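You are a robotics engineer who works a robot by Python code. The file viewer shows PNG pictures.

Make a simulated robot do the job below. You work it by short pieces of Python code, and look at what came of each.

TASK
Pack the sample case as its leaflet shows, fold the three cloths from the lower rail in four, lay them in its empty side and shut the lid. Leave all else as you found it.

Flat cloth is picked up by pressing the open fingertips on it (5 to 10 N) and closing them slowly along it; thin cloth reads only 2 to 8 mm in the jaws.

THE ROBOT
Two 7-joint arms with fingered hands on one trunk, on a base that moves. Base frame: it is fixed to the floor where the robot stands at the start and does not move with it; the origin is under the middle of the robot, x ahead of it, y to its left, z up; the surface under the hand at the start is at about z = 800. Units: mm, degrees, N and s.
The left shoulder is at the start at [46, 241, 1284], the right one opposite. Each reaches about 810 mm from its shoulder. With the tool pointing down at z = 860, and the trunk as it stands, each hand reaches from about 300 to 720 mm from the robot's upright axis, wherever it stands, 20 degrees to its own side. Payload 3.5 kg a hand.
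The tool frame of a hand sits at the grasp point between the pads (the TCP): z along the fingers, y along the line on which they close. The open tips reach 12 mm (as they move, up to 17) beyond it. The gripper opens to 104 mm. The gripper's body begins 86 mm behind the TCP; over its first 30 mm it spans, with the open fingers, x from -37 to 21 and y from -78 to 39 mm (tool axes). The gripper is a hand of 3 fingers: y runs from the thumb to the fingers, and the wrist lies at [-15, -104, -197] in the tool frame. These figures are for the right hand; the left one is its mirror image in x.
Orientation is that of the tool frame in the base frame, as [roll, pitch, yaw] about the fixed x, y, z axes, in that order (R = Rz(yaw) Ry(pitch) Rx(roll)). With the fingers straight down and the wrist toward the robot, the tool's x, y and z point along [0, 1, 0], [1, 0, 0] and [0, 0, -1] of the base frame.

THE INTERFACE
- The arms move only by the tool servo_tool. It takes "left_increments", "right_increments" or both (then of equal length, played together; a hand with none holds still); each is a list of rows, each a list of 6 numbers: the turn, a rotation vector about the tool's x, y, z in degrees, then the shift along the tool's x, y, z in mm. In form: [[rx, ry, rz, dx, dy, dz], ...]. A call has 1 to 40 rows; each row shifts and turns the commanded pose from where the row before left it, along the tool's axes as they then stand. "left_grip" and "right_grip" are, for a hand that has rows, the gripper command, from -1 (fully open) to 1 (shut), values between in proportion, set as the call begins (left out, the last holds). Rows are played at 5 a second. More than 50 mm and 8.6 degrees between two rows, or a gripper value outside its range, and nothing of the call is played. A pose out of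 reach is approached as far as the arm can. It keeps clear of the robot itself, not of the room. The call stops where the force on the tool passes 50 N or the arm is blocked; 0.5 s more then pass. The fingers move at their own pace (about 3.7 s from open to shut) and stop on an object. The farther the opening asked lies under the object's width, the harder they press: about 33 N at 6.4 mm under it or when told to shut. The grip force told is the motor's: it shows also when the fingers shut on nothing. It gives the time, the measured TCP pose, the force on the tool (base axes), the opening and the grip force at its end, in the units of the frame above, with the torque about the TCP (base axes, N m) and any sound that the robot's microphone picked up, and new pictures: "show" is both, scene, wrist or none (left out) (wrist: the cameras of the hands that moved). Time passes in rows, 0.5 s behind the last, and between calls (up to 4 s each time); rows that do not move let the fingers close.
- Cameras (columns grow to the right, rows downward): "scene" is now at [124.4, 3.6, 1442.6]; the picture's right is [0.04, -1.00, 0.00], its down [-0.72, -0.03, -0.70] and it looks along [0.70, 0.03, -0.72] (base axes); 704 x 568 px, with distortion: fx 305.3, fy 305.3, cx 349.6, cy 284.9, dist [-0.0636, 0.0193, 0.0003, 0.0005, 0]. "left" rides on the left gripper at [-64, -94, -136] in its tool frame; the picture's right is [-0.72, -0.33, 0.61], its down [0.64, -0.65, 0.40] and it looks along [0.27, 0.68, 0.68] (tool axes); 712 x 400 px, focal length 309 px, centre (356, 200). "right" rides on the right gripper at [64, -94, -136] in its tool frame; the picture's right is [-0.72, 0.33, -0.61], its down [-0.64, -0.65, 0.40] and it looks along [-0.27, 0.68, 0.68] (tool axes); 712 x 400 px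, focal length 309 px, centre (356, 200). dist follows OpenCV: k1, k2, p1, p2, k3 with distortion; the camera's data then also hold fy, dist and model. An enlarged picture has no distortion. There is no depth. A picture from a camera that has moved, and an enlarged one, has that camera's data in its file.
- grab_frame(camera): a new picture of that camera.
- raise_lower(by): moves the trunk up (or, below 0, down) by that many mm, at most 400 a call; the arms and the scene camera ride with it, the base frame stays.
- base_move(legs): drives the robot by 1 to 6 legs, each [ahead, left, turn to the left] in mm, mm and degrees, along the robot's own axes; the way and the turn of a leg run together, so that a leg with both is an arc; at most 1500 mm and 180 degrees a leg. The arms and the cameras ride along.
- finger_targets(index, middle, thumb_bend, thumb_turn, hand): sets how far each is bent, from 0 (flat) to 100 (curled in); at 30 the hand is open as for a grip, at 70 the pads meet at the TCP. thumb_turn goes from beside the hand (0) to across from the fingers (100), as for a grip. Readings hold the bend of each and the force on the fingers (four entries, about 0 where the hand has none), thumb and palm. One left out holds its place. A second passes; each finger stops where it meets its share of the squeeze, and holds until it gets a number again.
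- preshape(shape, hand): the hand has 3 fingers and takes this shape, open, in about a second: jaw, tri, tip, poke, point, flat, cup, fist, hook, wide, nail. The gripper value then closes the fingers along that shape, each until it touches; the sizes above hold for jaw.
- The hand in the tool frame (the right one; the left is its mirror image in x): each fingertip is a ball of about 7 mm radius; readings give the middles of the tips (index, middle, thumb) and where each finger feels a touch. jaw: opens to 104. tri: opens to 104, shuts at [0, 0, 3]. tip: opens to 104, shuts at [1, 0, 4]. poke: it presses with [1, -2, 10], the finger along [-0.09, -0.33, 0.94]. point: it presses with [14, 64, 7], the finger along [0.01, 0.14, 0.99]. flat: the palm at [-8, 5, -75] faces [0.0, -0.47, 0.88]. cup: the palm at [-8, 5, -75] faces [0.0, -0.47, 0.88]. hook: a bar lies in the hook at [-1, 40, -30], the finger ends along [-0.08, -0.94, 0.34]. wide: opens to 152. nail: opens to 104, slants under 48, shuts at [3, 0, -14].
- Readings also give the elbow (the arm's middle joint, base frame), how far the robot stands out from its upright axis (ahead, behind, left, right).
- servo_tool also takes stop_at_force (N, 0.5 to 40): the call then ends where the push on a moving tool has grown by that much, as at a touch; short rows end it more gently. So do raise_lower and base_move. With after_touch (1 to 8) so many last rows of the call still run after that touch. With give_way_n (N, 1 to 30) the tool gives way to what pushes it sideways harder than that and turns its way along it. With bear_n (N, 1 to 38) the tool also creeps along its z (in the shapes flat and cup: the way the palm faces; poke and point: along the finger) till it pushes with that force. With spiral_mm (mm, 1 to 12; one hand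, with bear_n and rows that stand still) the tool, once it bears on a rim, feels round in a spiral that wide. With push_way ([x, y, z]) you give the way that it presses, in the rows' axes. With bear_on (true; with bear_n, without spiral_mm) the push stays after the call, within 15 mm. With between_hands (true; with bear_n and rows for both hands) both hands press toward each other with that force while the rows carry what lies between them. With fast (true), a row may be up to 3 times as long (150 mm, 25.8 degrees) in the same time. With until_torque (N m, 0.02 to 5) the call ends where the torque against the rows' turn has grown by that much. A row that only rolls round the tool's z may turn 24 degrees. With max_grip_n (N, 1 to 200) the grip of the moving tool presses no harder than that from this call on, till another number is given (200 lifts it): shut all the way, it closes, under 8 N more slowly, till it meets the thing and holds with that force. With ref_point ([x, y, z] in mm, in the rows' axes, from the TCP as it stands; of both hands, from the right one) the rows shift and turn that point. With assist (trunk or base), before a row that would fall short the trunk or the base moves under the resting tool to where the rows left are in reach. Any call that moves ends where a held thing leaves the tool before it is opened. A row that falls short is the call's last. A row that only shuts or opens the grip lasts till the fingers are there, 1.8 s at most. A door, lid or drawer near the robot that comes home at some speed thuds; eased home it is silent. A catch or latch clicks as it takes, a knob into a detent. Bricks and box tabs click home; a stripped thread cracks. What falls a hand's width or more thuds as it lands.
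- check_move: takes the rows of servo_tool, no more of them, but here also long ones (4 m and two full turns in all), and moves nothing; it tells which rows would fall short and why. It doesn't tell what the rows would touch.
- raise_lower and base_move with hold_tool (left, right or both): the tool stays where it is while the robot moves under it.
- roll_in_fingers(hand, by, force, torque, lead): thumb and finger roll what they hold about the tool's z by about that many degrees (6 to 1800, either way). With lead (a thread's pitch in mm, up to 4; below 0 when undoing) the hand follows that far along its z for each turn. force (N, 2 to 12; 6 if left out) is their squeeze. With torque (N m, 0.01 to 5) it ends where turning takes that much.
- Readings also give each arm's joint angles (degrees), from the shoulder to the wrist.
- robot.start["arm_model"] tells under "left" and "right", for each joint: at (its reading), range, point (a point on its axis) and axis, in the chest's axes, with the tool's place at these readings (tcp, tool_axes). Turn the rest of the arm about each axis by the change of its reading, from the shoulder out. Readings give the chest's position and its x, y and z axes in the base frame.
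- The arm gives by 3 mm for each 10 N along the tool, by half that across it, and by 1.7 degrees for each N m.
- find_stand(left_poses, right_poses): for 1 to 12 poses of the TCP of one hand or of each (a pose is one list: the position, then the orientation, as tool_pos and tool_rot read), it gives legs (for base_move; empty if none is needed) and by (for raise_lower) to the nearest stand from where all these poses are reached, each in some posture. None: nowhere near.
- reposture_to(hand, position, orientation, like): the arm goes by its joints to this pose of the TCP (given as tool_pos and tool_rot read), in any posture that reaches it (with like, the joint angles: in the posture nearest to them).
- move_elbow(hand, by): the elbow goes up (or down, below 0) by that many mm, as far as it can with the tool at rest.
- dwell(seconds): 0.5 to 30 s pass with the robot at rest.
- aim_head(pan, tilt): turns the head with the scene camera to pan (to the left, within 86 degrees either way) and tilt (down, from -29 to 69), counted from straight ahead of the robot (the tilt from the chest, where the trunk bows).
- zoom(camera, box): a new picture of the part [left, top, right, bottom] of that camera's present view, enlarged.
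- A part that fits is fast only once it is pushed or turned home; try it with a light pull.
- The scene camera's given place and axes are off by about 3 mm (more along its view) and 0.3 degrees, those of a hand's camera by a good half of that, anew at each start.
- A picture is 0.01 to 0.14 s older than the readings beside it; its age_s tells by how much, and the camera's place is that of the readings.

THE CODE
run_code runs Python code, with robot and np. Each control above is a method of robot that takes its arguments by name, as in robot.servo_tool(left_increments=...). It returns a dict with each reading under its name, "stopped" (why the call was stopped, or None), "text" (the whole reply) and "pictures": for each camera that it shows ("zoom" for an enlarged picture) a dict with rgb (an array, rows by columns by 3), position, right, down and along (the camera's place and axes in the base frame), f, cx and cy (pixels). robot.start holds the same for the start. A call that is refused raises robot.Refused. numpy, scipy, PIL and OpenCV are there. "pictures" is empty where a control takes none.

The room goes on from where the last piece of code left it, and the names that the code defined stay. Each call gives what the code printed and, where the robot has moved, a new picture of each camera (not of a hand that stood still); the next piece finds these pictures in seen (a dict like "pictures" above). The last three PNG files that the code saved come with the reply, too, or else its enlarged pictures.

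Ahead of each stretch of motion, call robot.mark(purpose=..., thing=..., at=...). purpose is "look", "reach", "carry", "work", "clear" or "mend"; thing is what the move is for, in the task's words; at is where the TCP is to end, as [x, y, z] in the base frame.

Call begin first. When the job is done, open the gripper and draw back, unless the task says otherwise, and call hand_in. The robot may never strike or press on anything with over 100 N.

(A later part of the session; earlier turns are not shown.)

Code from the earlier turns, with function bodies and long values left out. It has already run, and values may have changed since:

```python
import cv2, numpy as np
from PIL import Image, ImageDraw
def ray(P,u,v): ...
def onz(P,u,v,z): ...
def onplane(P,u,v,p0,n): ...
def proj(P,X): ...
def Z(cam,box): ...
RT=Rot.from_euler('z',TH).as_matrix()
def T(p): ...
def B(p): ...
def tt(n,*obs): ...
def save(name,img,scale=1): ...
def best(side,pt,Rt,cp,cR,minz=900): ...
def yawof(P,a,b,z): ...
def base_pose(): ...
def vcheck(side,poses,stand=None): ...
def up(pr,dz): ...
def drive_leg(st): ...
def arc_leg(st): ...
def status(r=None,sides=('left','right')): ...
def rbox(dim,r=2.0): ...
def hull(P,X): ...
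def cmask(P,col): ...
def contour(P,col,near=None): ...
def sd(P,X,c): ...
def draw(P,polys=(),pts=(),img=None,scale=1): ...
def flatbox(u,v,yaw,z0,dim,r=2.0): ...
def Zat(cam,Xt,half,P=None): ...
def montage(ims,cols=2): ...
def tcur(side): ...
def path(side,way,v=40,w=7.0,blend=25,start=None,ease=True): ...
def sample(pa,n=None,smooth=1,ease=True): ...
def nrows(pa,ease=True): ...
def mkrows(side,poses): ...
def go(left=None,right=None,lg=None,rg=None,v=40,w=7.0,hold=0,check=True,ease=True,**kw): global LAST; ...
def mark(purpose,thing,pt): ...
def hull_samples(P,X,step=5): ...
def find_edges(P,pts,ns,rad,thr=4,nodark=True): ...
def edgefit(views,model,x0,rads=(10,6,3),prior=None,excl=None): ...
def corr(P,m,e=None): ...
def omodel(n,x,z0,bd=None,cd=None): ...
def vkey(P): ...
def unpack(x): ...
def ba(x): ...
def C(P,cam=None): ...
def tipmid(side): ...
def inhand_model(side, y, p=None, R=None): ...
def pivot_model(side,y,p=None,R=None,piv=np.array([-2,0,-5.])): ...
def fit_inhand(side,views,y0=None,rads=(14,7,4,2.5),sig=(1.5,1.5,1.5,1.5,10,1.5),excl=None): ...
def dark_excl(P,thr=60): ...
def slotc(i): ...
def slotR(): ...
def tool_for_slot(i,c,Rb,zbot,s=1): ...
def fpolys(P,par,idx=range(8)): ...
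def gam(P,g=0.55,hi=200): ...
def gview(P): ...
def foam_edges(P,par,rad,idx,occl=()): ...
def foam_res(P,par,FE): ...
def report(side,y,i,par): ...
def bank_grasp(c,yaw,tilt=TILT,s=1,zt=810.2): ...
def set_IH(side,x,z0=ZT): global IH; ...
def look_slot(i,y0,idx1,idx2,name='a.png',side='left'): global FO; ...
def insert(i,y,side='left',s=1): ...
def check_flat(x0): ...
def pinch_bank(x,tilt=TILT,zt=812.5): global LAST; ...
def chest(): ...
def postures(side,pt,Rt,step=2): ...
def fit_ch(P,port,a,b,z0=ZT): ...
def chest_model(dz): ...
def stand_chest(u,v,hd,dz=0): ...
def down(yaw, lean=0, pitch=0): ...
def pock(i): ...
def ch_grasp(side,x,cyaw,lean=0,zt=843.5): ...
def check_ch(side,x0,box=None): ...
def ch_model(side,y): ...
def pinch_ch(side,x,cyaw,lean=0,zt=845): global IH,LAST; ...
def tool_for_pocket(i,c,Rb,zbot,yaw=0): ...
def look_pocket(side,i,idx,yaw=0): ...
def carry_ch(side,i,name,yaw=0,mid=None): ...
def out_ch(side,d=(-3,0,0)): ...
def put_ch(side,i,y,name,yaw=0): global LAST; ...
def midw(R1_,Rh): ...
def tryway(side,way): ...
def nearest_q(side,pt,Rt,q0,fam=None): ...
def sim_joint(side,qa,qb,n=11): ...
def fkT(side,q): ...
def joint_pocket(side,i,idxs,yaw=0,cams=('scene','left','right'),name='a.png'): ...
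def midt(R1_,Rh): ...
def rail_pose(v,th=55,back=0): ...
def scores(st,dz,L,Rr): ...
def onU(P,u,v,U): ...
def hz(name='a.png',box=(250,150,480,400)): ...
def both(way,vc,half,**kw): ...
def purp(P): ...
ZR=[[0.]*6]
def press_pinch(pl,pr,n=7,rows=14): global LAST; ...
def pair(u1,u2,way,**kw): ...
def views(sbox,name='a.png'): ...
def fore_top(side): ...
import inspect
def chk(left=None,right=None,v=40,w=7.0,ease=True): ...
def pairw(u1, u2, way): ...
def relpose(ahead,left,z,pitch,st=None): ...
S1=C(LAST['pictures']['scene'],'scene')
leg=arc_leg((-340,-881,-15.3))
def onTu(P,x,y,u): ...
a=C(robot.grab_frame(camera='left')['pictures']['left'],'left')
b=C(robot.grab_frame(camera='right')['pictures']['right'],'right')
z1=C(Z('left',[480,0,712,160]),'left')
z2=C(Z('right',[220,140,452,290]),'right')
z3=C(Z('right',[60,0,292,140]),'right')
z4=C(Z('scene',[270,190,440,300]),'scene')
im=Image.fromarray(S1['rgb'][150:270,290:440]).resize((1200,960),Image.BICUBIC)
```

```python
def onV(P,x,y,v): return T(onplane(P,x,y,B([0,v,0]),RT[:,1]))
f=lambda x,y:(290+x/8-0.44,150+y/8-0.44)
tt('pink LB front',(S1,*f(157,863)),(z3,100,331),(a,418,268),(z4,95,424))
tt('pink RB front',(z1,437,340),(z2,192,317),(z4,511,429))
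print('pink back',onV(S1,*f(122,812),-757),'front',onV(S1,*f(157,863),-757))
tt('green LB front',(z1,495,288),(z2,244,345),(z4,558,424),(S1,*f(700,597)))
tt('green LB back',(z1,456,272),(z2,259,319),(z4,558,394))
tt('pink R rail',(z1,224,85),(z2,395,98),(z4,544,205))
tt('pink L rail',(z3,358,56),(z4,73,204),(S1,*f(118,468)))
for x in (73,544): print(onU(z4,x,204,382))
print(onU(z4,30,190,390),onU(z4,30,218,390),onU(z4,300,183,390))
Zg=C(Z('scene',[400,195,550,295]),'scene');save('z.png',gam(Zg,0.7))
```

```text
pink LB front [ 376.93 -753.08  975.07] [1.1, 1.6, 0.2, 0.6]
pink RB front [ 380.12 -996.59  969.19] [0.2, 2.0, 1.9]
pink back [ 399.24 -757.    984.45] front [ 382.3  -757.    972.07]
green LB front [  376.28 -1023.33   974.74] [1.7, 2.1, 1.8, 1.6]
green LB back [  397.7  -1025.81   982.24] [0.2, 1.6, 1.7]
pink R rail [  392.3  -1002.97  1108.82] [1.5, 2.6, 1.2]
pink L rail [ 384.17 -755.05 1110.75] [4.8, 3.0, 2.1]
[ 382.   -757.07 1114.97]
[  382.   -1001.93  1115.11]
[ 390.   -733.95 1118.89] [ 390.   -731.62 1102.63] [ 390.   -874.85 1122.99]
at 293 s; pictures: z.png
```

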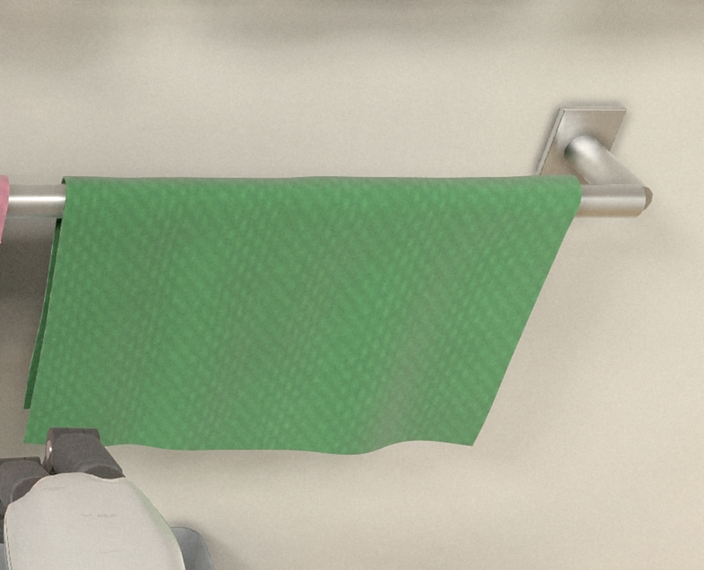

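```python
print('orange hem',onU(z4,60,35,380),onU(z4,535,20,380))
VC=-879.5;TH=52
mark('reach','pink cloth',rail_pose(VC+95,TH,0)[0])
r=go(left=[rail_pose(VC+95,TH,40)],right=[rail_pose(VC-95,TH,40)],lg=0.2,rg=0.2,v=35)
status()
a=C(robot.grab_frame(camera='left')['pictures']['left'],'left');b=C(robot.grab_frame(camera='right')['pictures']['right'],'right')
def railov(P):
    pts=[proj(P,B([390,v,1110.8]))[0] for v in np.arange(-1300,-600,4.)]
    pts=[p for p in pts if 0<p[0]<712 and 0<p[1]<400]
    return draw(P,pts=[np.array(pts)],img=gam(P,0.7))
save('a.png',montage([railov(a),railov(b)]))
```

```text
orange hem [ 380.   -762.14 1204.33] [ 380.   -986.53 1211.92]
t 295.1 stopped None base [-343.91 -882.53] -15.9 
left T [ 355.89 -783.25 1136.8 ] F [-2.1 -1.4 -2.5] gap 40.9 grip 0.1 ff [0.2, 0.0, 0.1, 0.1, 0.0, 0.0] 
    q [75.0, 25.8, -75.1, 91.0, -14.3, -62.7, 83.0] el [ -17.3  -535.55 1157.  ] tips [[-5.5, 27.8, 3.3], [11.0, 27.7, 3.7], [-0.1, -29.0, 2.8]]
right T [ 355.47 -973.09 1136.8 ] F [-1.17 -1.04 -5.  ] gap 42.3 grip 0.1 ff [0.0, 0.0, 0.1, 0.0, 0.0, 0.0] 
    q [62.7, 18.9, -56.8, 89.6, -19.6, -57.9, 67.7] el [  -36.43 -1197.04  1104.  ] tips [[6.0, 28.5, 4.2], [-10.9, 27.5, 4.0], [0.5, -28.6, 2.8]]
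at 295 s; pictures: scene, right, left, a.png
```

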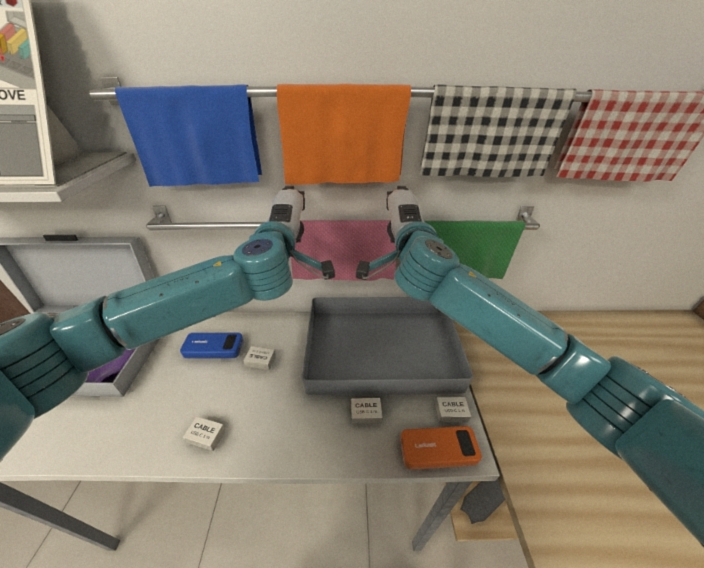

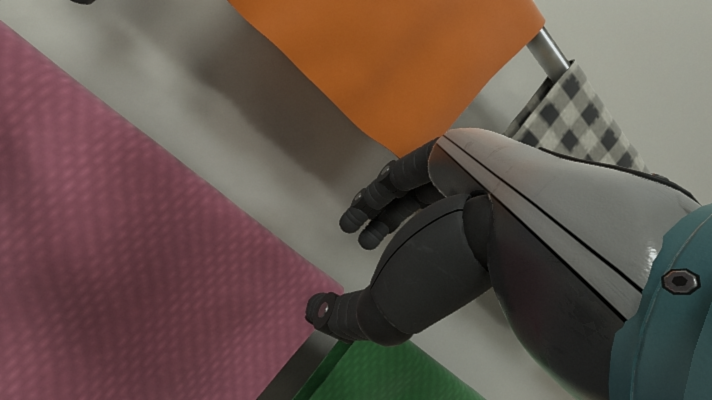

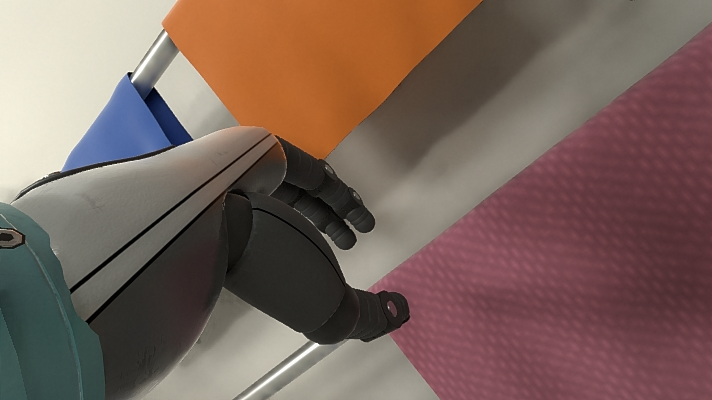

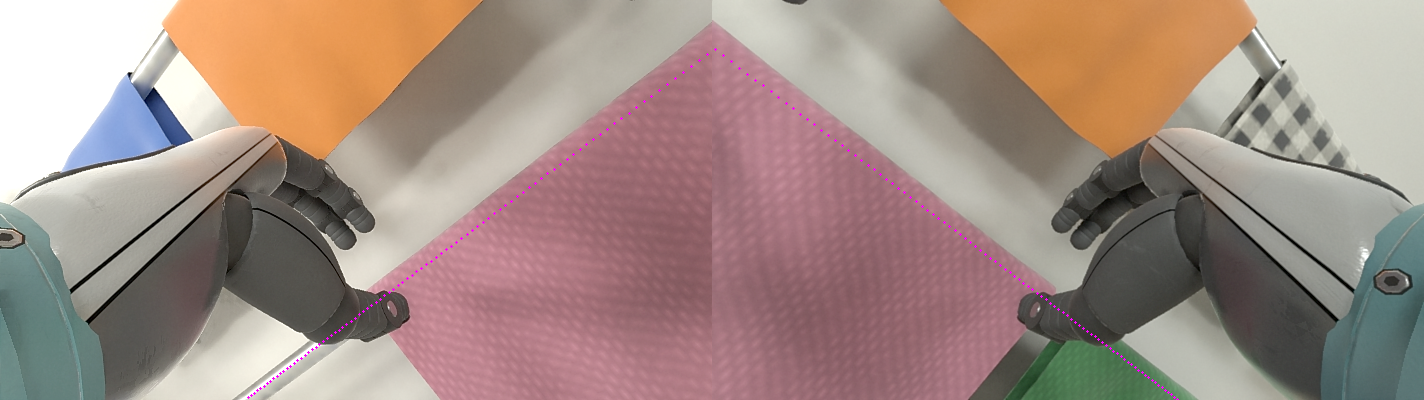

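```python
r=go(left=[rail_pose(VC+95,TH,0)],right=[rail_pose(VC-95,TH,0)],v=12,stop_at_force=6)
status()
mark('work','pink cloth',rail_pose(VC+95,TH,22)[0])
LAST=robot.servo_tool(left_increments=ZR*6,right_increments=ZR*6,left_grip=1,right_grip=1,max_grip_n=4);status()
hz()
```

```text
t 297.3 stopped None base [-343.91 -882.53] -15.9 
left T [ 387.11 -784.04 1113.6 ] F [-2.72 -1.05 -1.5 ] gap 40.9 grip 0.0 ff [0.1, 0.1, 0.0, 0.0, 0.0, 0.0] 
    q [74.8, 22.0, -76.4, 79.8, -17.4, -55.9, 87.1] el [ -12.02 -554.84 1153.  ] tips [[-5.5, 27.8, 3.3], [11.0, 27.7, 3.7], [-0.1, -29.0, 2.8]]
right T [ 387.7  -974.54 1113.6 ] F [-0.97 -0.99 -4.9 ] gap 42.3 grip 0.0 ff [0.0, 0.0, 0.1, 0.1, 0.1, 0.0] 
    q [63.1, 15.4, -56.5, 78.1, -23.4, -50.0, 71.3] el [  -31.97 -1179.23  1104.  ] tips [[6.0, 28.5, 4.2], [-10.9, 27.5, 4.0], [0.5, -28.6, 2.8]]
t 300.4 stopped None base [-343.91 -882.53] -15.9 
left T [ 386.46 -784.32 1114.7 ] F [-2.97 -1.64  0.7 ] gap 9.2 grip 3.8 ff [0.7, 0.0, 0.0, 0.1, 0.3, 0.0] 
    q [74.8, 22.0, -76.4, 79.8, -17.4, -55.9, 87.1] el [ -12.02 -554.84 1153.  ] tips [[-5.8, 10.9, 4.1], [11.5, 12.9, 4.6], [0.3, -18.4, 3.1]]
right T [ 386.68 -974.61 1115.  ] F [-2.05 -0.46 -2.2 ] gap 11.9 grip 3.7 ff [0.1, 0.0, 0.0, 0.0, 0.0, 0.0] 
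    q [63.2, 15.5, -56.5, 78.3, -23.2, -50.2, 71.2] el [  -31.7  -1180.19  1104.  ] tips [[6.2, 12.1, 5.1], [-11.5, 13.0, 3.9], [0.1, -18.8, 2.2]]
at 300 s; pictures: scene, right, left, a.png
```

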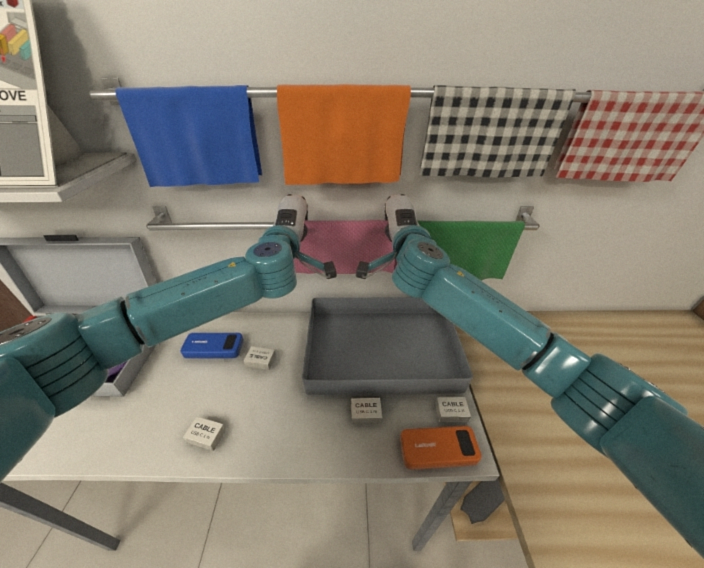

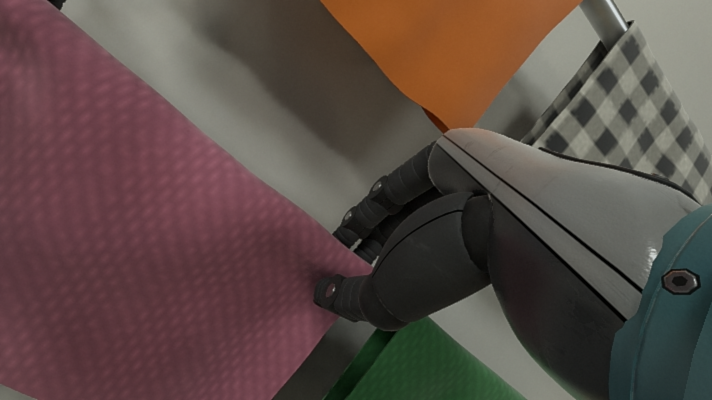

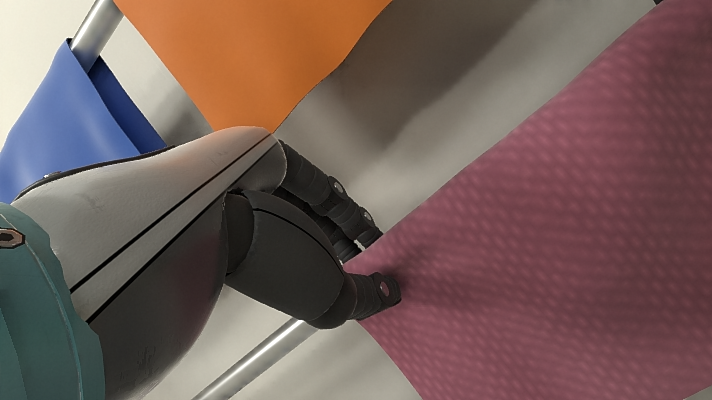

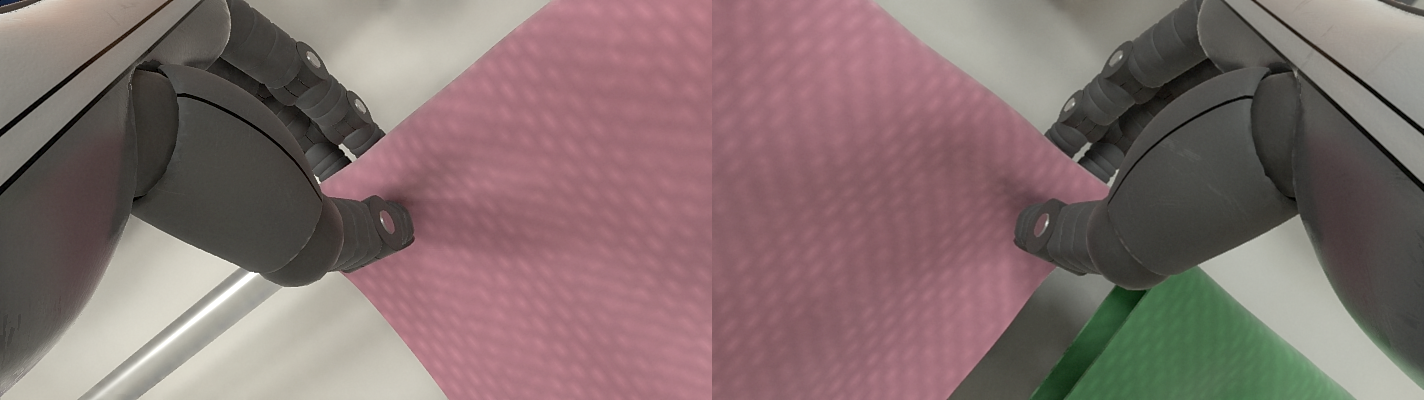

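```python
RET=[[0,0,0,0,0,-d] for d in [2,2,2,2,1.5,1.5,1.2,1,1,1,1,1,1.5,2]]
LAST=robot.servo_tool(left_increments=RET,right_increments=RET,max_grip_n=8);status()
hz()
```

```text
t 303.7 stopped None base [-343.91 -882.53] -15.9 
left T [ 370.91 -784.33 1126.2 ] F [-1.43 -1.22 -2.4 ] gap 7.9 grip 7.7 ff [0.0, 0.0, 0.0, 0.1, 0.0, 0.0] 
    q [74.9, 24.0, -75.6, 85.8, -15.7, -59.5, 84.7] el [ -14.92 -544.23 1155.  ] tips [[-5.0, 5.1, 2.9], [11.1, 8.2, 3.1], [0.1, -10.2, 1.0]]
right T [ 370.93 -974.66 1125.8 ] F [-0.86 -0.65 -4.5 ] gap 2.2 grip 8.8 ff [0.0, 0.0, 0.0, 0.0, 0.0, 0.0] 
    q [63.3, 17.7, -57.4, 84.4, -21.0, -54.4, 69.8] el [  -33.89 -1191.16  1105.  ] tips [[5.1, 5.2, 3.9], [-11.4, 5.2, 3.1], [-0.2, -10.5, 1.6]]
at 304 s; pictures: scene, right, left, a.png
```

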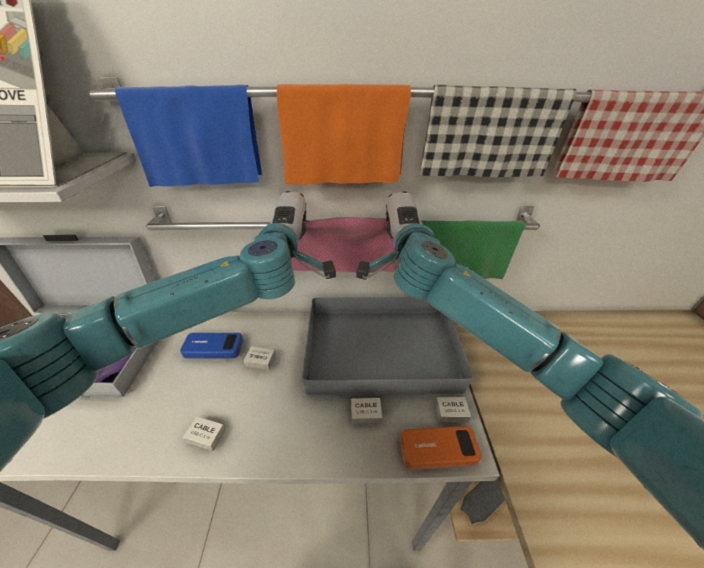

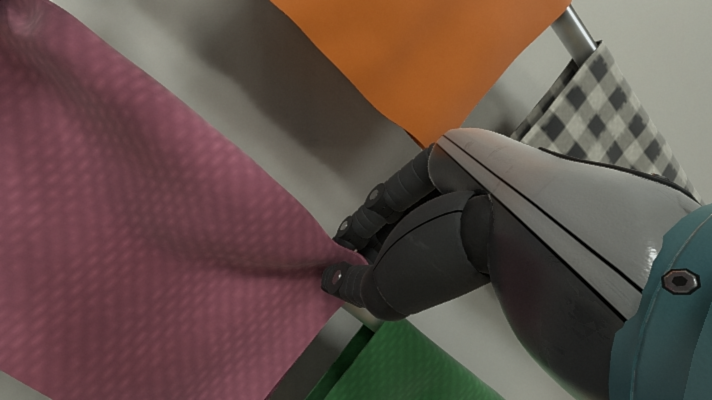

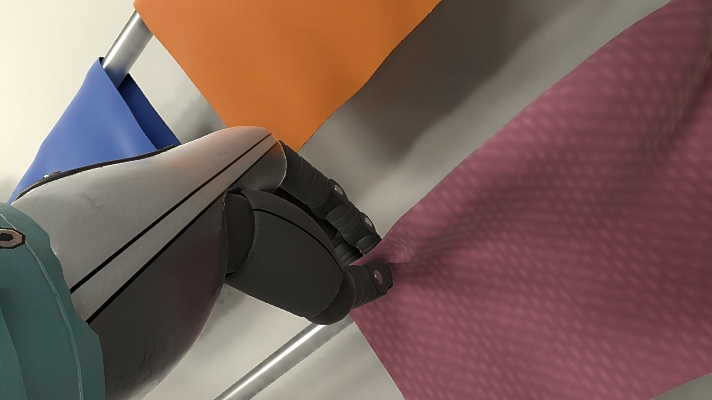

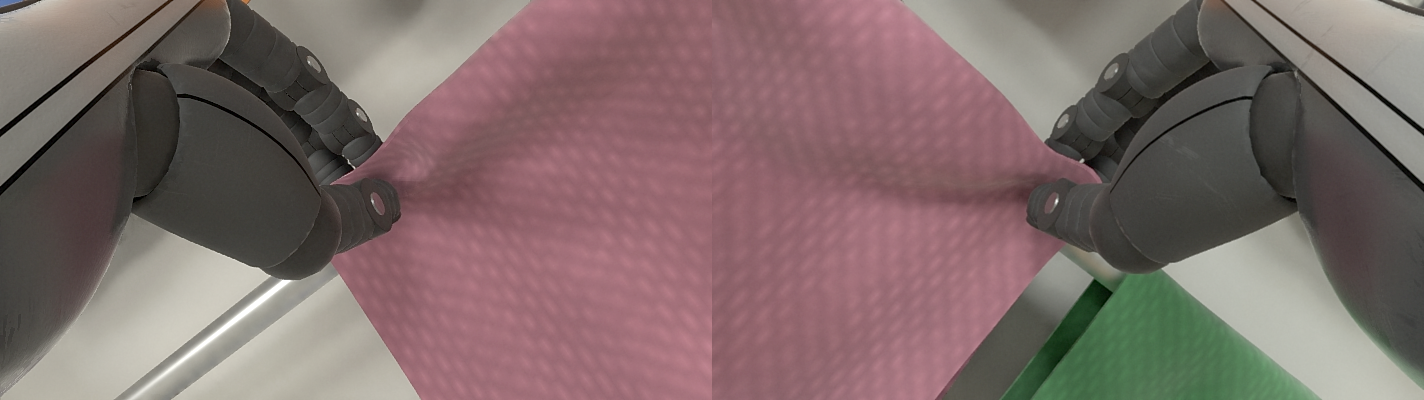

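```python
def bothw(way,vc,half):
    return dict(left=[([w[0],vc+half,w[1]],down(0,0,w[2]))+tuple(w[3:]) for w in way],right=[([w[0],vc-half,w[1]],down(0,0,w[2]))+tuple(w[3:]) for w in way])
off=[(335,1150,52,12),(285,1168,48,18),(225,1160,42,20)]
for pit in (10,20,30):
  for ah in (85,130):
    print(pit,ah,end=' ')
    chk(**bothw(off+[(ah,1000,pit,40),(ah,912,pit,40),(ah+130,826,pit,40)],VC,95.5))
for ah in (425,470,520):
  for pit in (0,10,20,30):
    print(ah,pit,scores((-440,-400,-15.3),140,[([-440+ah,-305,z_],down(0,0,pit)) for z_ in (1000,912)]+[([-440+ah+130,-305,826],down(0,0,pit))],[]))
```

```text
10 85 23 every row is in reach
left fingertips at the last pose, as now bent (base frame): [[574.0, -721.0, 824.0], [581.0, -707.0, 825.0], [560.0, -712.0, 824.0]]
right fingertips at the last pose, as now bent (base frame): [[525.0, -893.0, 824.0], [523.0, -910.0, 824.0], [510.0, -895.0, 822.0]]
10 130 22 every row is in reach
left fingertips at the last pose, as now bent (base frame): [[617.0, -733.0, 825.0], [624.0, -719.0, 825.0], [604.0, -724.0, 824.0]]
right fingertips at the last pose, as now bent (base frame): [[569.0, -905.0, 823.0], [567.0, -922.0, 824.0], [554.0, -907.0, 822.0]]
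20 85 23 every row is in reach
left fingertips at the last pose, as now bent (base frame): [[574.0, -721.0, 826.0], [581.0, -707.0, 827.0], [561.0, -713.0, 822.0]]
right fingertips at the last pose, as now bent (base frame): [[526.0, -893.0, 824.0], [523.0, -910.0, 825.0], [511.0, -896.0, 820.0]]
20 130 22 every row is in reach
left fingertips at the last pose, as now bent (base frame): [[617.0, -733.0, 825.0], [624.0, -719.0, 826.0], [604.0, -724.0, 822.0]]
right fingertips at the last pose, as now bent (base frame): [[569.0, -905.0, 824.0], [567.0, -922.0, 825.0], [555.0, -908.0, 820.0]]
30 85 23 every row is in reach
left fingertips at the last pose, as now bent (base frame): [[574.0, -721.0, 827.0], [581.0, -707.0, 828.0], [562.0, -713.0, 821.0]]
right fingertips at the last pose, as now bent (base frame): [[526.0, -894.0, 825.0], [524.0, -910.0, 826.0], [513.0, -896.0, 819.0]]
30 130 22 every row is in reach
left fingertips at the last pose, as now bent (base frame): [[617.0, -733.0, 826.0], [624.0, -718.0, 828.0], [605.0, -725.0, 821.0]]
right fingertips at the last pose, as now bent (base frame): [[570.0, -905.0, 825.0], [567.0, -922.0, 826.0], [556.0, -908.0, 819.0]]
425 0 ([14, 20, 47], [])
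425 10 ([8, 16, 49], [])
425 20 ([5, 15, 50], [])
425 30 ([4, 16, 49], [])
470 0 ([23, 29, 42], [])
470 10 ([17, 24, 44], [])
470 20 ([13, 22, 46], [])
470 30 ([12, 23, 46], [])
520 0 ([35, 40, 29], [])
520 10 ([28, 35, 37], [])
520 20 ([23, 32, 40], [])
520 30 ([21, 31, 40], [])
at 305 s; pictures: scene
```

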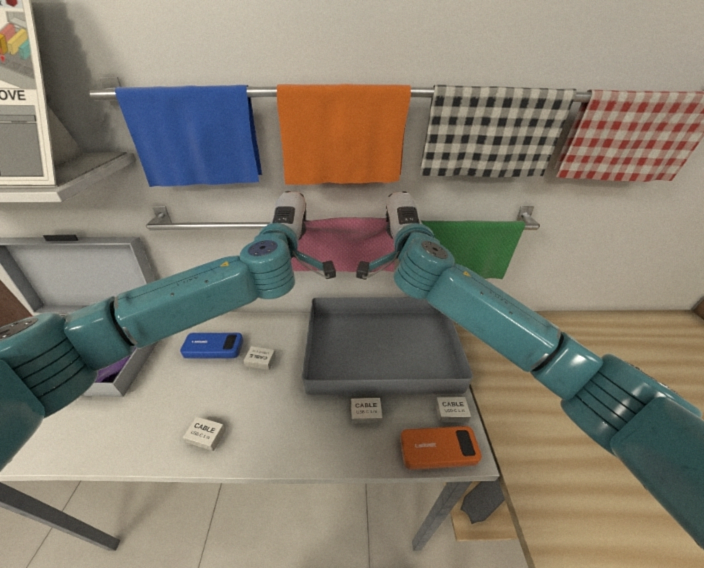

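```python
mark('carry','pink cloth',[108,VC+95.5,1000])
r=go(**bothw(off+[(160,1095,28,25),(108,1000,10,25)],VC,95.5),max_grip_n=20,hold=2)
status()
a=C(robot.grab_frame(camera='left')['pictures']['left'],'left');b=C(robot.grab_frame(camera='right')['pictures']['right'],'right')
save('a.png',montage([gam(a,0.6),gam(b,0.6)]))
```

```text
t 309.4 stopped None base [-343.91 -882.53] -15.9 
left T [ 107.53 -783.39 1000.2 ] F [-0.14 -0.25 -0.1 ] gap 2.2 grip 20.0 ff [0.0, 0.0, 0.1, 0.0, 0.1, 0.0] 
    q [64.0, 34.1, -73.6, 130.3, 20.9, -99.7, 79.5] el [ -54.34 -494.88 1117.  ] tips [[-2.2, 4.9, 3.2], [11.4, 4.6, 3.4], [2.4, -9.4, 2.5]]
right T [ 107.82 -974.7  1000.5 ] F [ 0.22 -0.04 -0.6 ] gap 0.0 grip 20.5 ff [0.1, 0.0, 0.0, 0.0, 0.1, 0.0] 
    q [46.6, 25.6, -55.5, 129.4, 9.9, -104.0, 61.0] el [  -93.67 -1230.32  1047.  ] tips [[7.2, 1.7, 4.5], [-10.6, 1.8, 1.8], [0.5, -10.0, 2.3]]
at 309 s; pictures: scene, right, left, a.png
```

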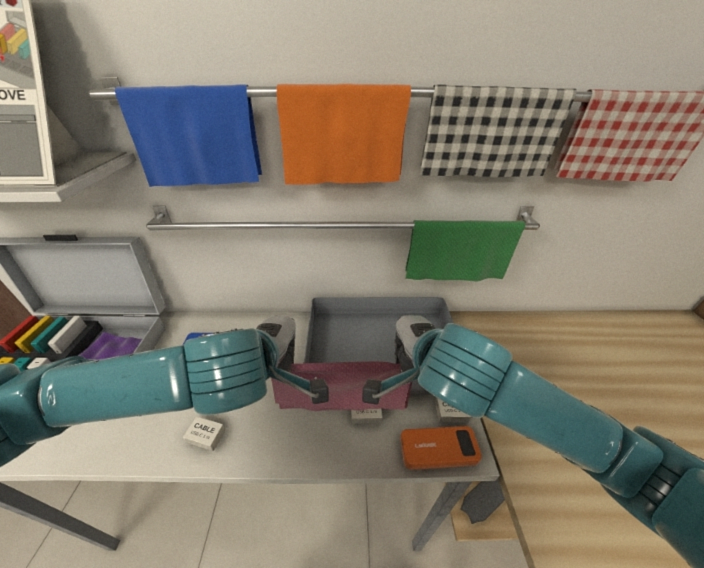

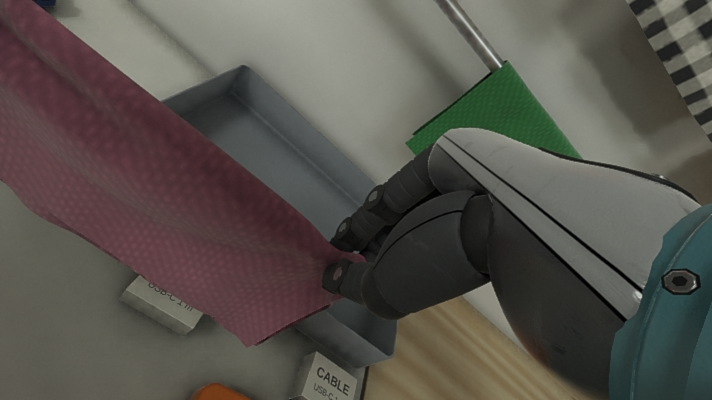

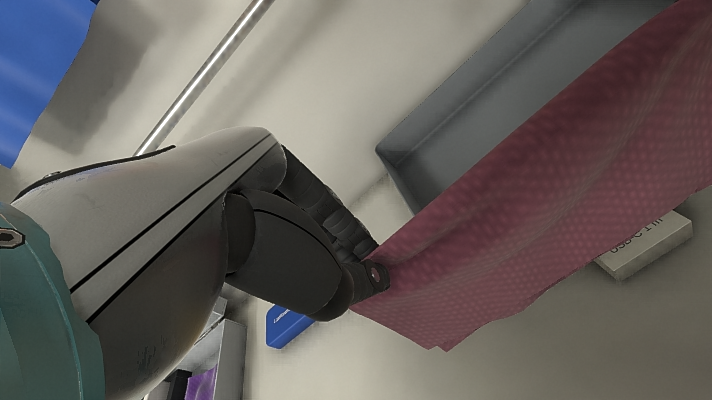

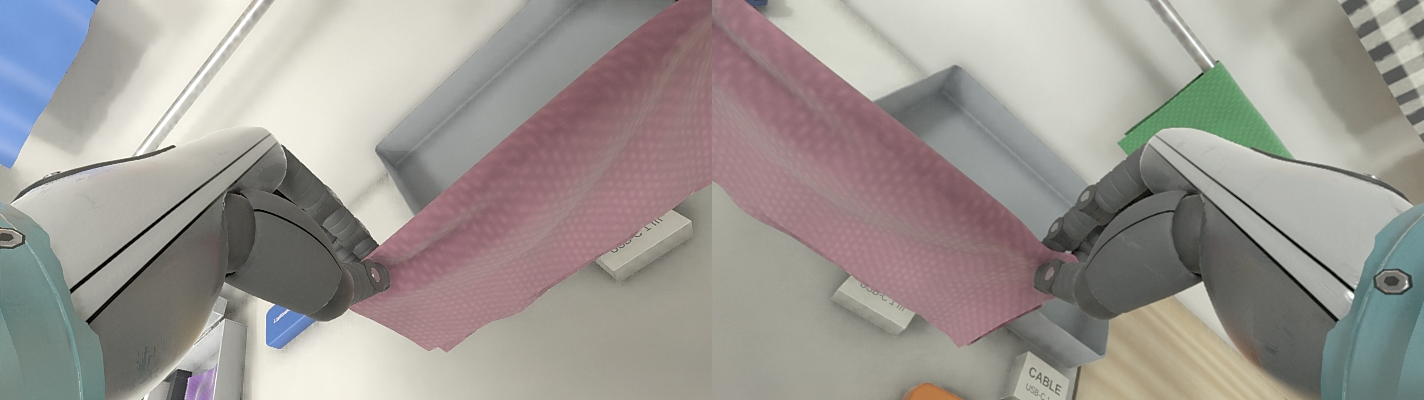

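```python
leg=arc_leg((-467,-402,-15.3));print(leg)
mark('carry','pink cloth',[-15,-305,1000])
LAST=robot.base_move(legs=[leg]);status()
LAST=robot.aim_head(pan=0,tilt=48)
a=C(robot.grab_frame(camera='left')['pictures']['left'],'left');b=C(robot.grab_frame(camera='right')['pictures']['right'],'right');S=C(Z('scene',[240,330,460,480]),'scene')
save('a.png',montage([gam(a,0.6),gam(b,0.6),gam(S,0.7)]))
```

```text
[-125.60125328742875, 479.8797708693178, 0.5999999999999943]
t 312.7 stopped None base [-466.68 -400.44] -15.6 
left T [ -16.03 -302.55 1000.5 ] F [-0.46 -0.23 -1.3 ] gap 2.2 grip 20.0 ff [0.1, 0.0, 0.0, 0.1, 0.0, 0.1] 
    q [64.1, 34.1, -73.6, 130.3, 20.8, -99.7, 79.5] el [-179.43  -14.88 1117.  ] tips [[-2.2, 4.9, 3.2], [11.4, 4.6, 3.4], [2.4, -9.4, 2.5]]
right T [ -14.58 -493.95 1000.9 ] F [-0.39 -0.11 -0.6 ] gap 0.0 grip 20.1 ff [0.1, 0.0, 0.0, 0.0, 0.0, 0.0] 
    q [46.6, 25.7, -55.5, 129.5, 9.9, -104.0, 61.0] el [-214.38 -751.19 1047.  ] tips [[7.2, 1.7, 4.5], [-10.6, 1.8, 1.8], [0.5, -10.0, 2.3]]
at 314 s; pictures: scene, right, left, a.png
```

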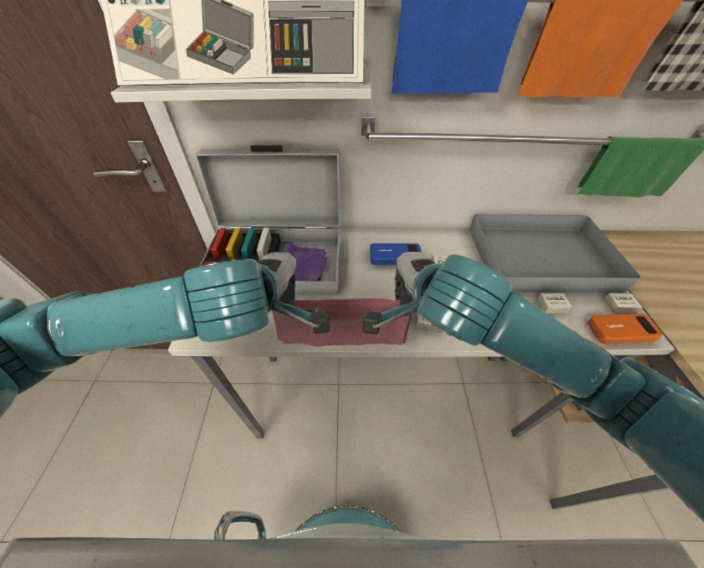

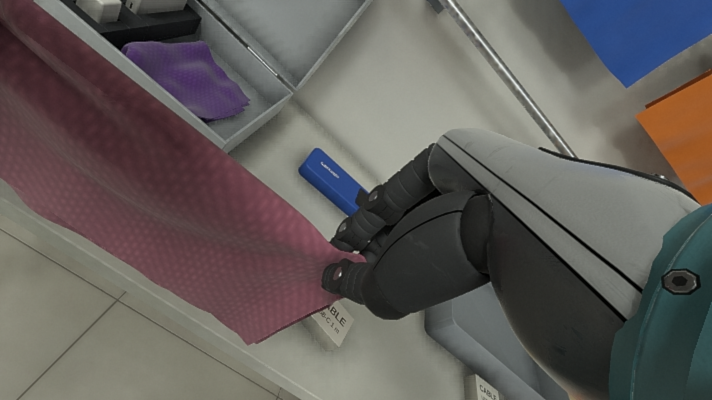

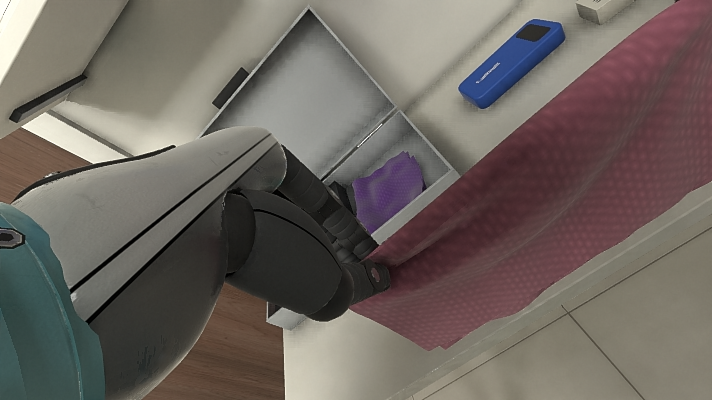

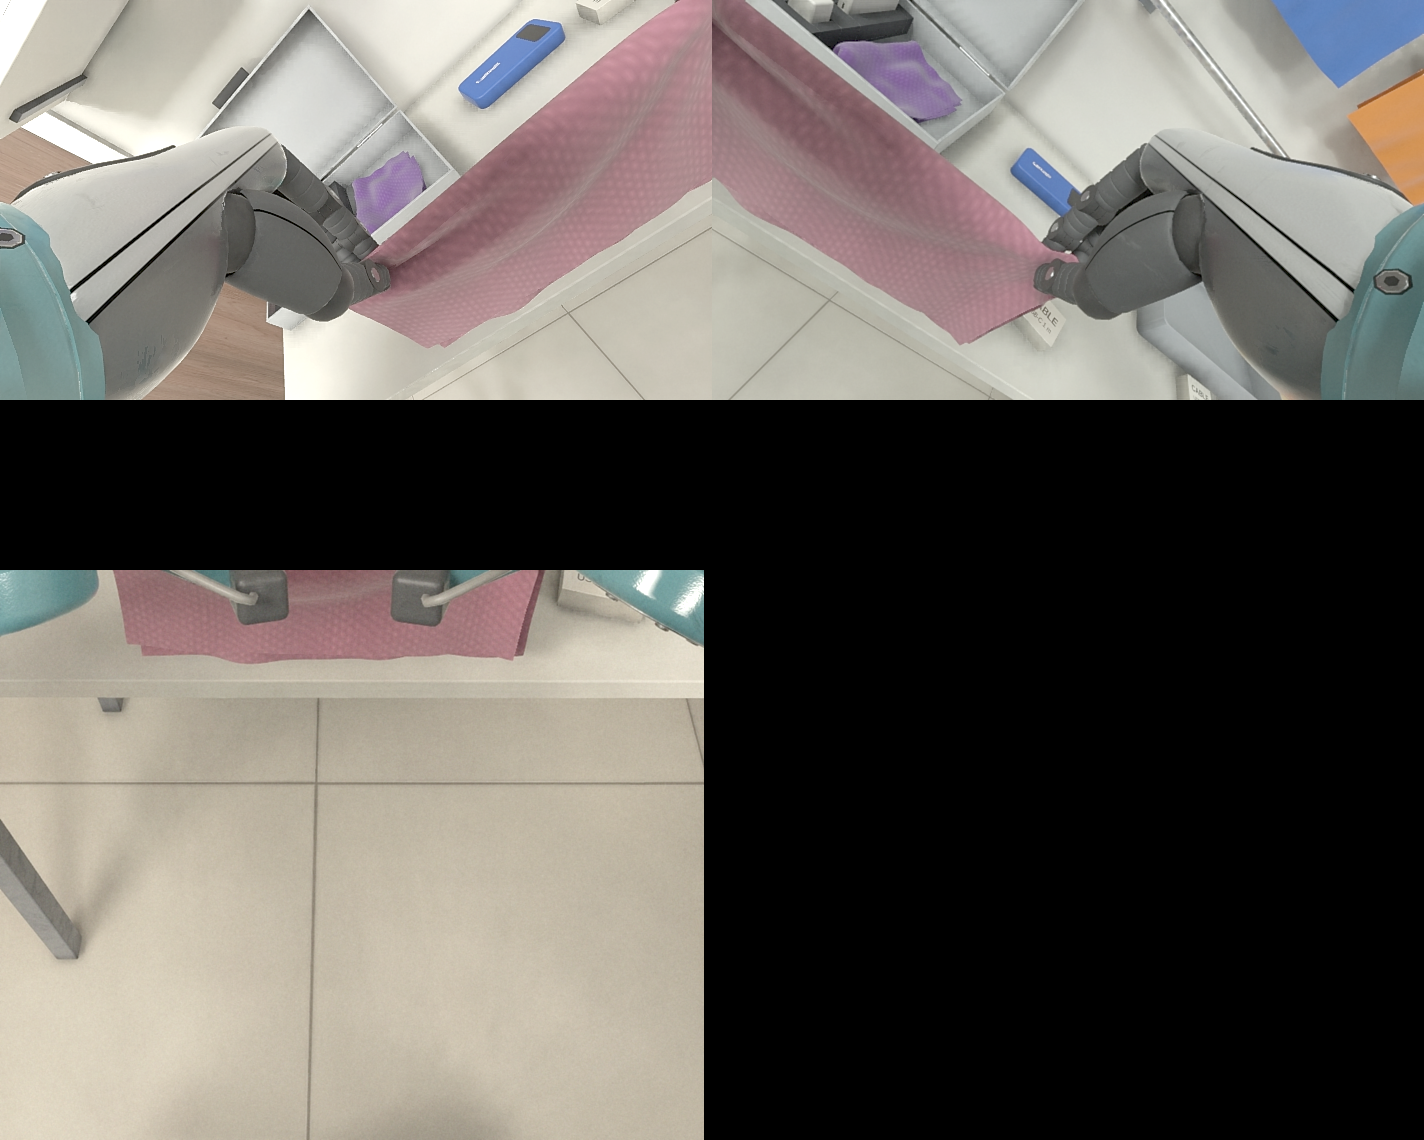

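```python
za=C(Z('left',[380,290,500,358]),'left');zb=C(Z('right',[200,290,320,358]),'right')
save('a.png',montage([gam(za,0.6),gam(zb,0.6)]))
tt('L front',(a,429,348),(S,126,73));tt('L back',(a,444,346),(S,142,85))
tt('R front',(b,248,345),(S,513,89));tt('R back',(b,256,343),(S,524,85))
print('edge',T(onz(S,350,111,800.8)),T(onz(S,50,111,800.8)))
```

```text
L front [ -13.14 -262.82  874.73] [0.1, 0.1]
L back [ -10.44 -269.37  856.46] [0.8, 0.8]
R front [ -13.23 -514.4   853.79] [1.2, 1.2]
R back [   0.24 -525.82  835.81] [1.4, 1.4]
edge [   0.91 -407.58  800.8 ] [   0.68 -193.97  800.8 ]
at 314 s; pictures: a.png
```

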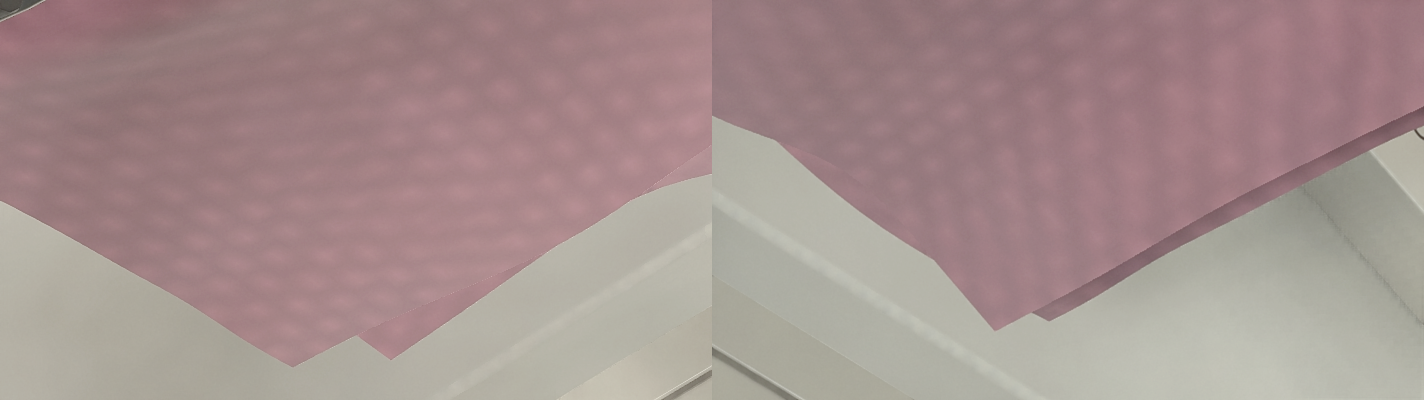

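```python
VL=-398.2
mark('work','pink cloth',[128,VL+95.5,825])
r=go(**bothw([(-30,950,10,22),(-27,915,10,16),(25,888,10,16),(80,852,10,16),(118,831,10,12),(128,825,10,8)],VL,95.7),hold=2)
status()
a=C(robot.grab_frame(camera='left')['pictures']['left'],'left');b=C(robot.grab_frame(camera='right')['pictures']['right'],'right');S=C(Zat('scene',[60,-400,805],130),'scene')
save('a.png',montage([gam(a,0.6),gam(b,0.6),gam(S,0.7)]))
```

```text
t 318.3 stopped None base [-466.76 -400.15] -15.6 
left T [ 127.64 -302.85  824.9 ] F [-0.18 -0.46 -1.  ] gap 2.2 grip 20.3 ff [0.0, 0.1, 0.1, 0.0, 0.0, 0.0] 
    q [58.6, 21.7, -81.5, 77.4, 11.1, -57.3, 76.2] el [-175.18  -75.92 1077.  ] tips [[-2.2, 4.9, 3.2], [11.4, 4.6, 3.4], [2.4, -9.4, 2.5]]
right T [ 127.86 -493.14  825.1 ] F [-0.68 -0.18 -0.8 ] gap 0.0 grip 19.3 ff [0.0, 0.1, 0.0, 0.0, 0.1, 0.1] 
    q [46.6, 16.7, -61.4, 76.6, 3.2, -58.8, 61.1] el [-207.4 -704.7 1034. ] tips [[7.2, 1.7, 4.5], [-10.6, 1.8, 1.8], [0.5, -10.0, 2.3]]
at 318 s; pictures: scene, right, left, a.png
```

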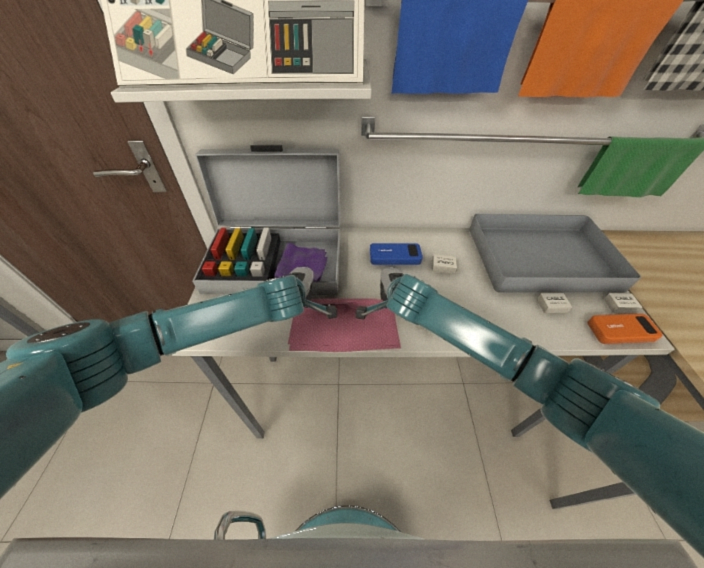

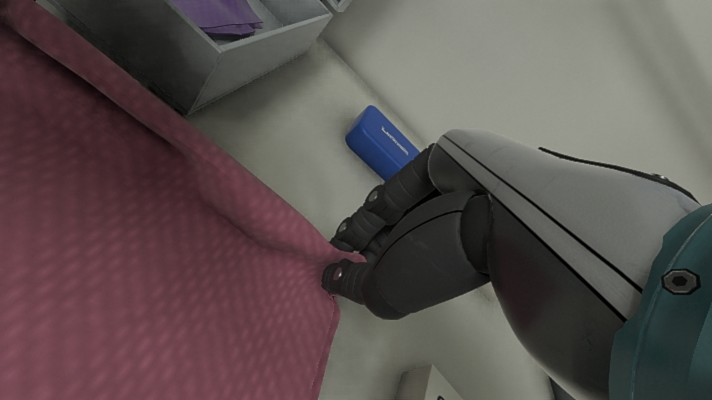

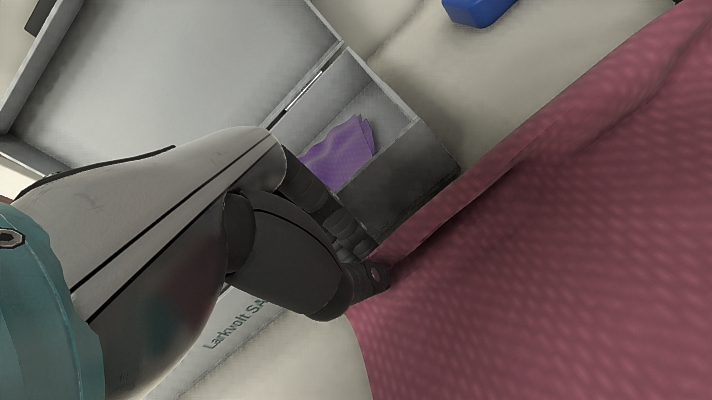

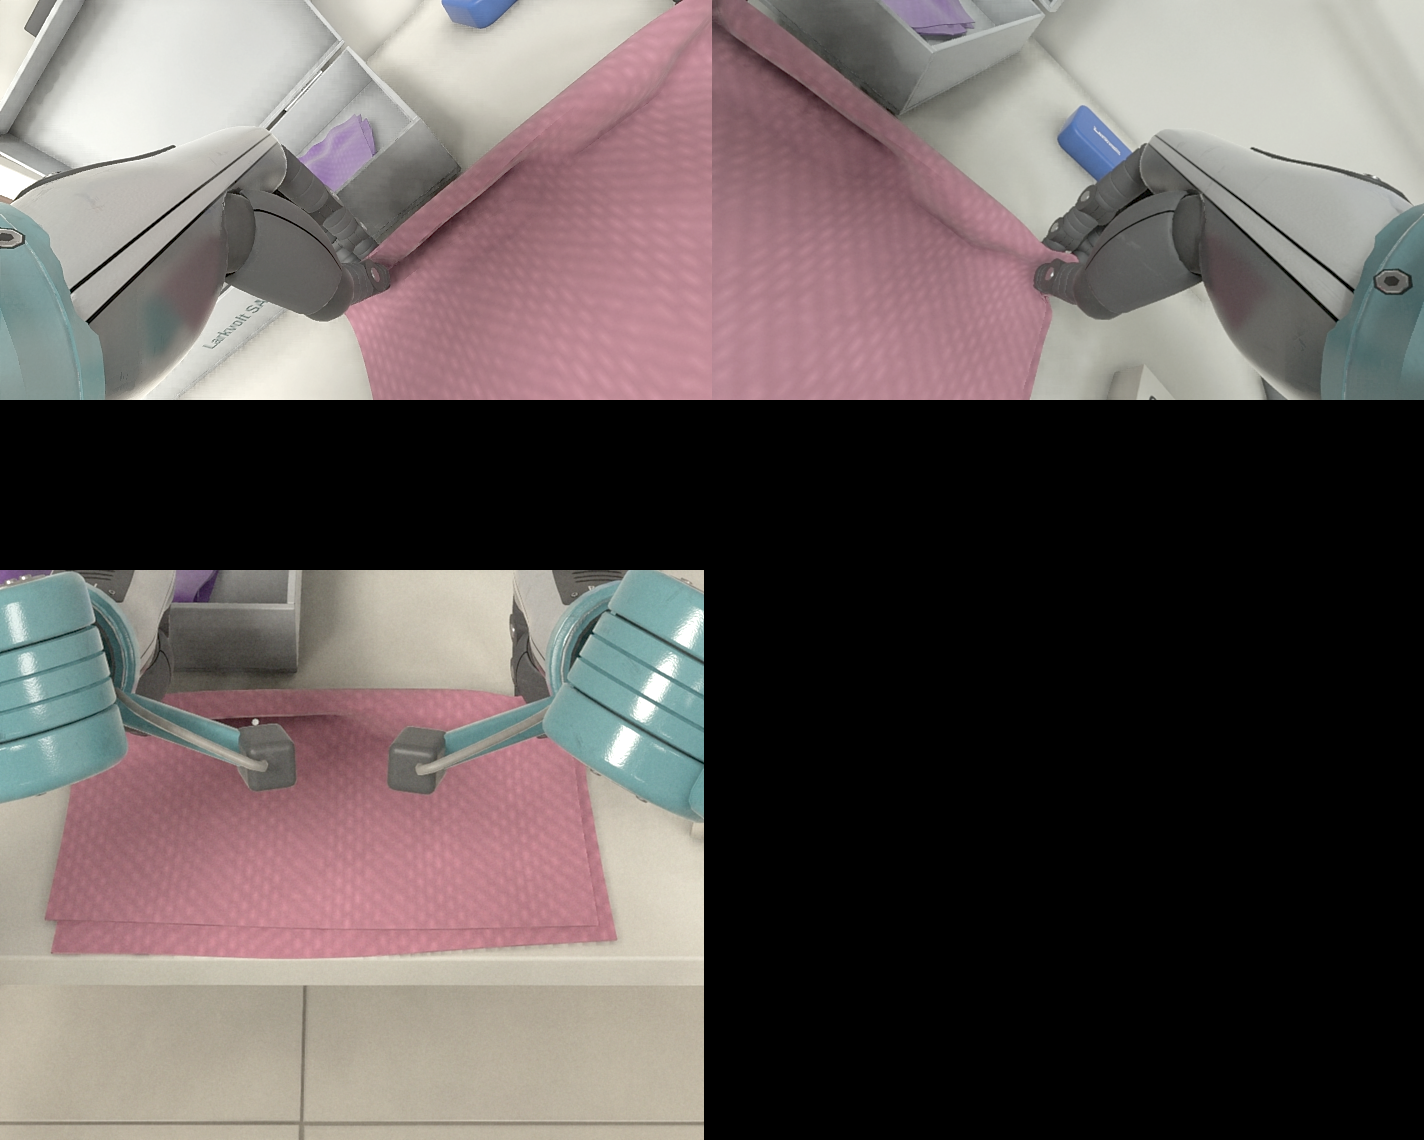

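```python
for n,q,zz in(('top L',(46,349),806),('low L',(52,383),803),('top R',(598,355),806),('low R',(617,370),803),('top M',(330,359),806),('low M',(330,388),803)):
    print(n,T(onz(S,*q,zz)))
```

```text
top L [  17.37 -269.21  806.  ]
low L [   2.06 -273.45  803.  ]
top R [  14.62 -515.31  806.  ]
low R [   8.81 -523.52  803.  ]
top M [  12.46 -395.91  806.  ]
low M [  -0.28 -396.01  803.  ]
at 318 s; pictures: none, as the robot has not moved
```

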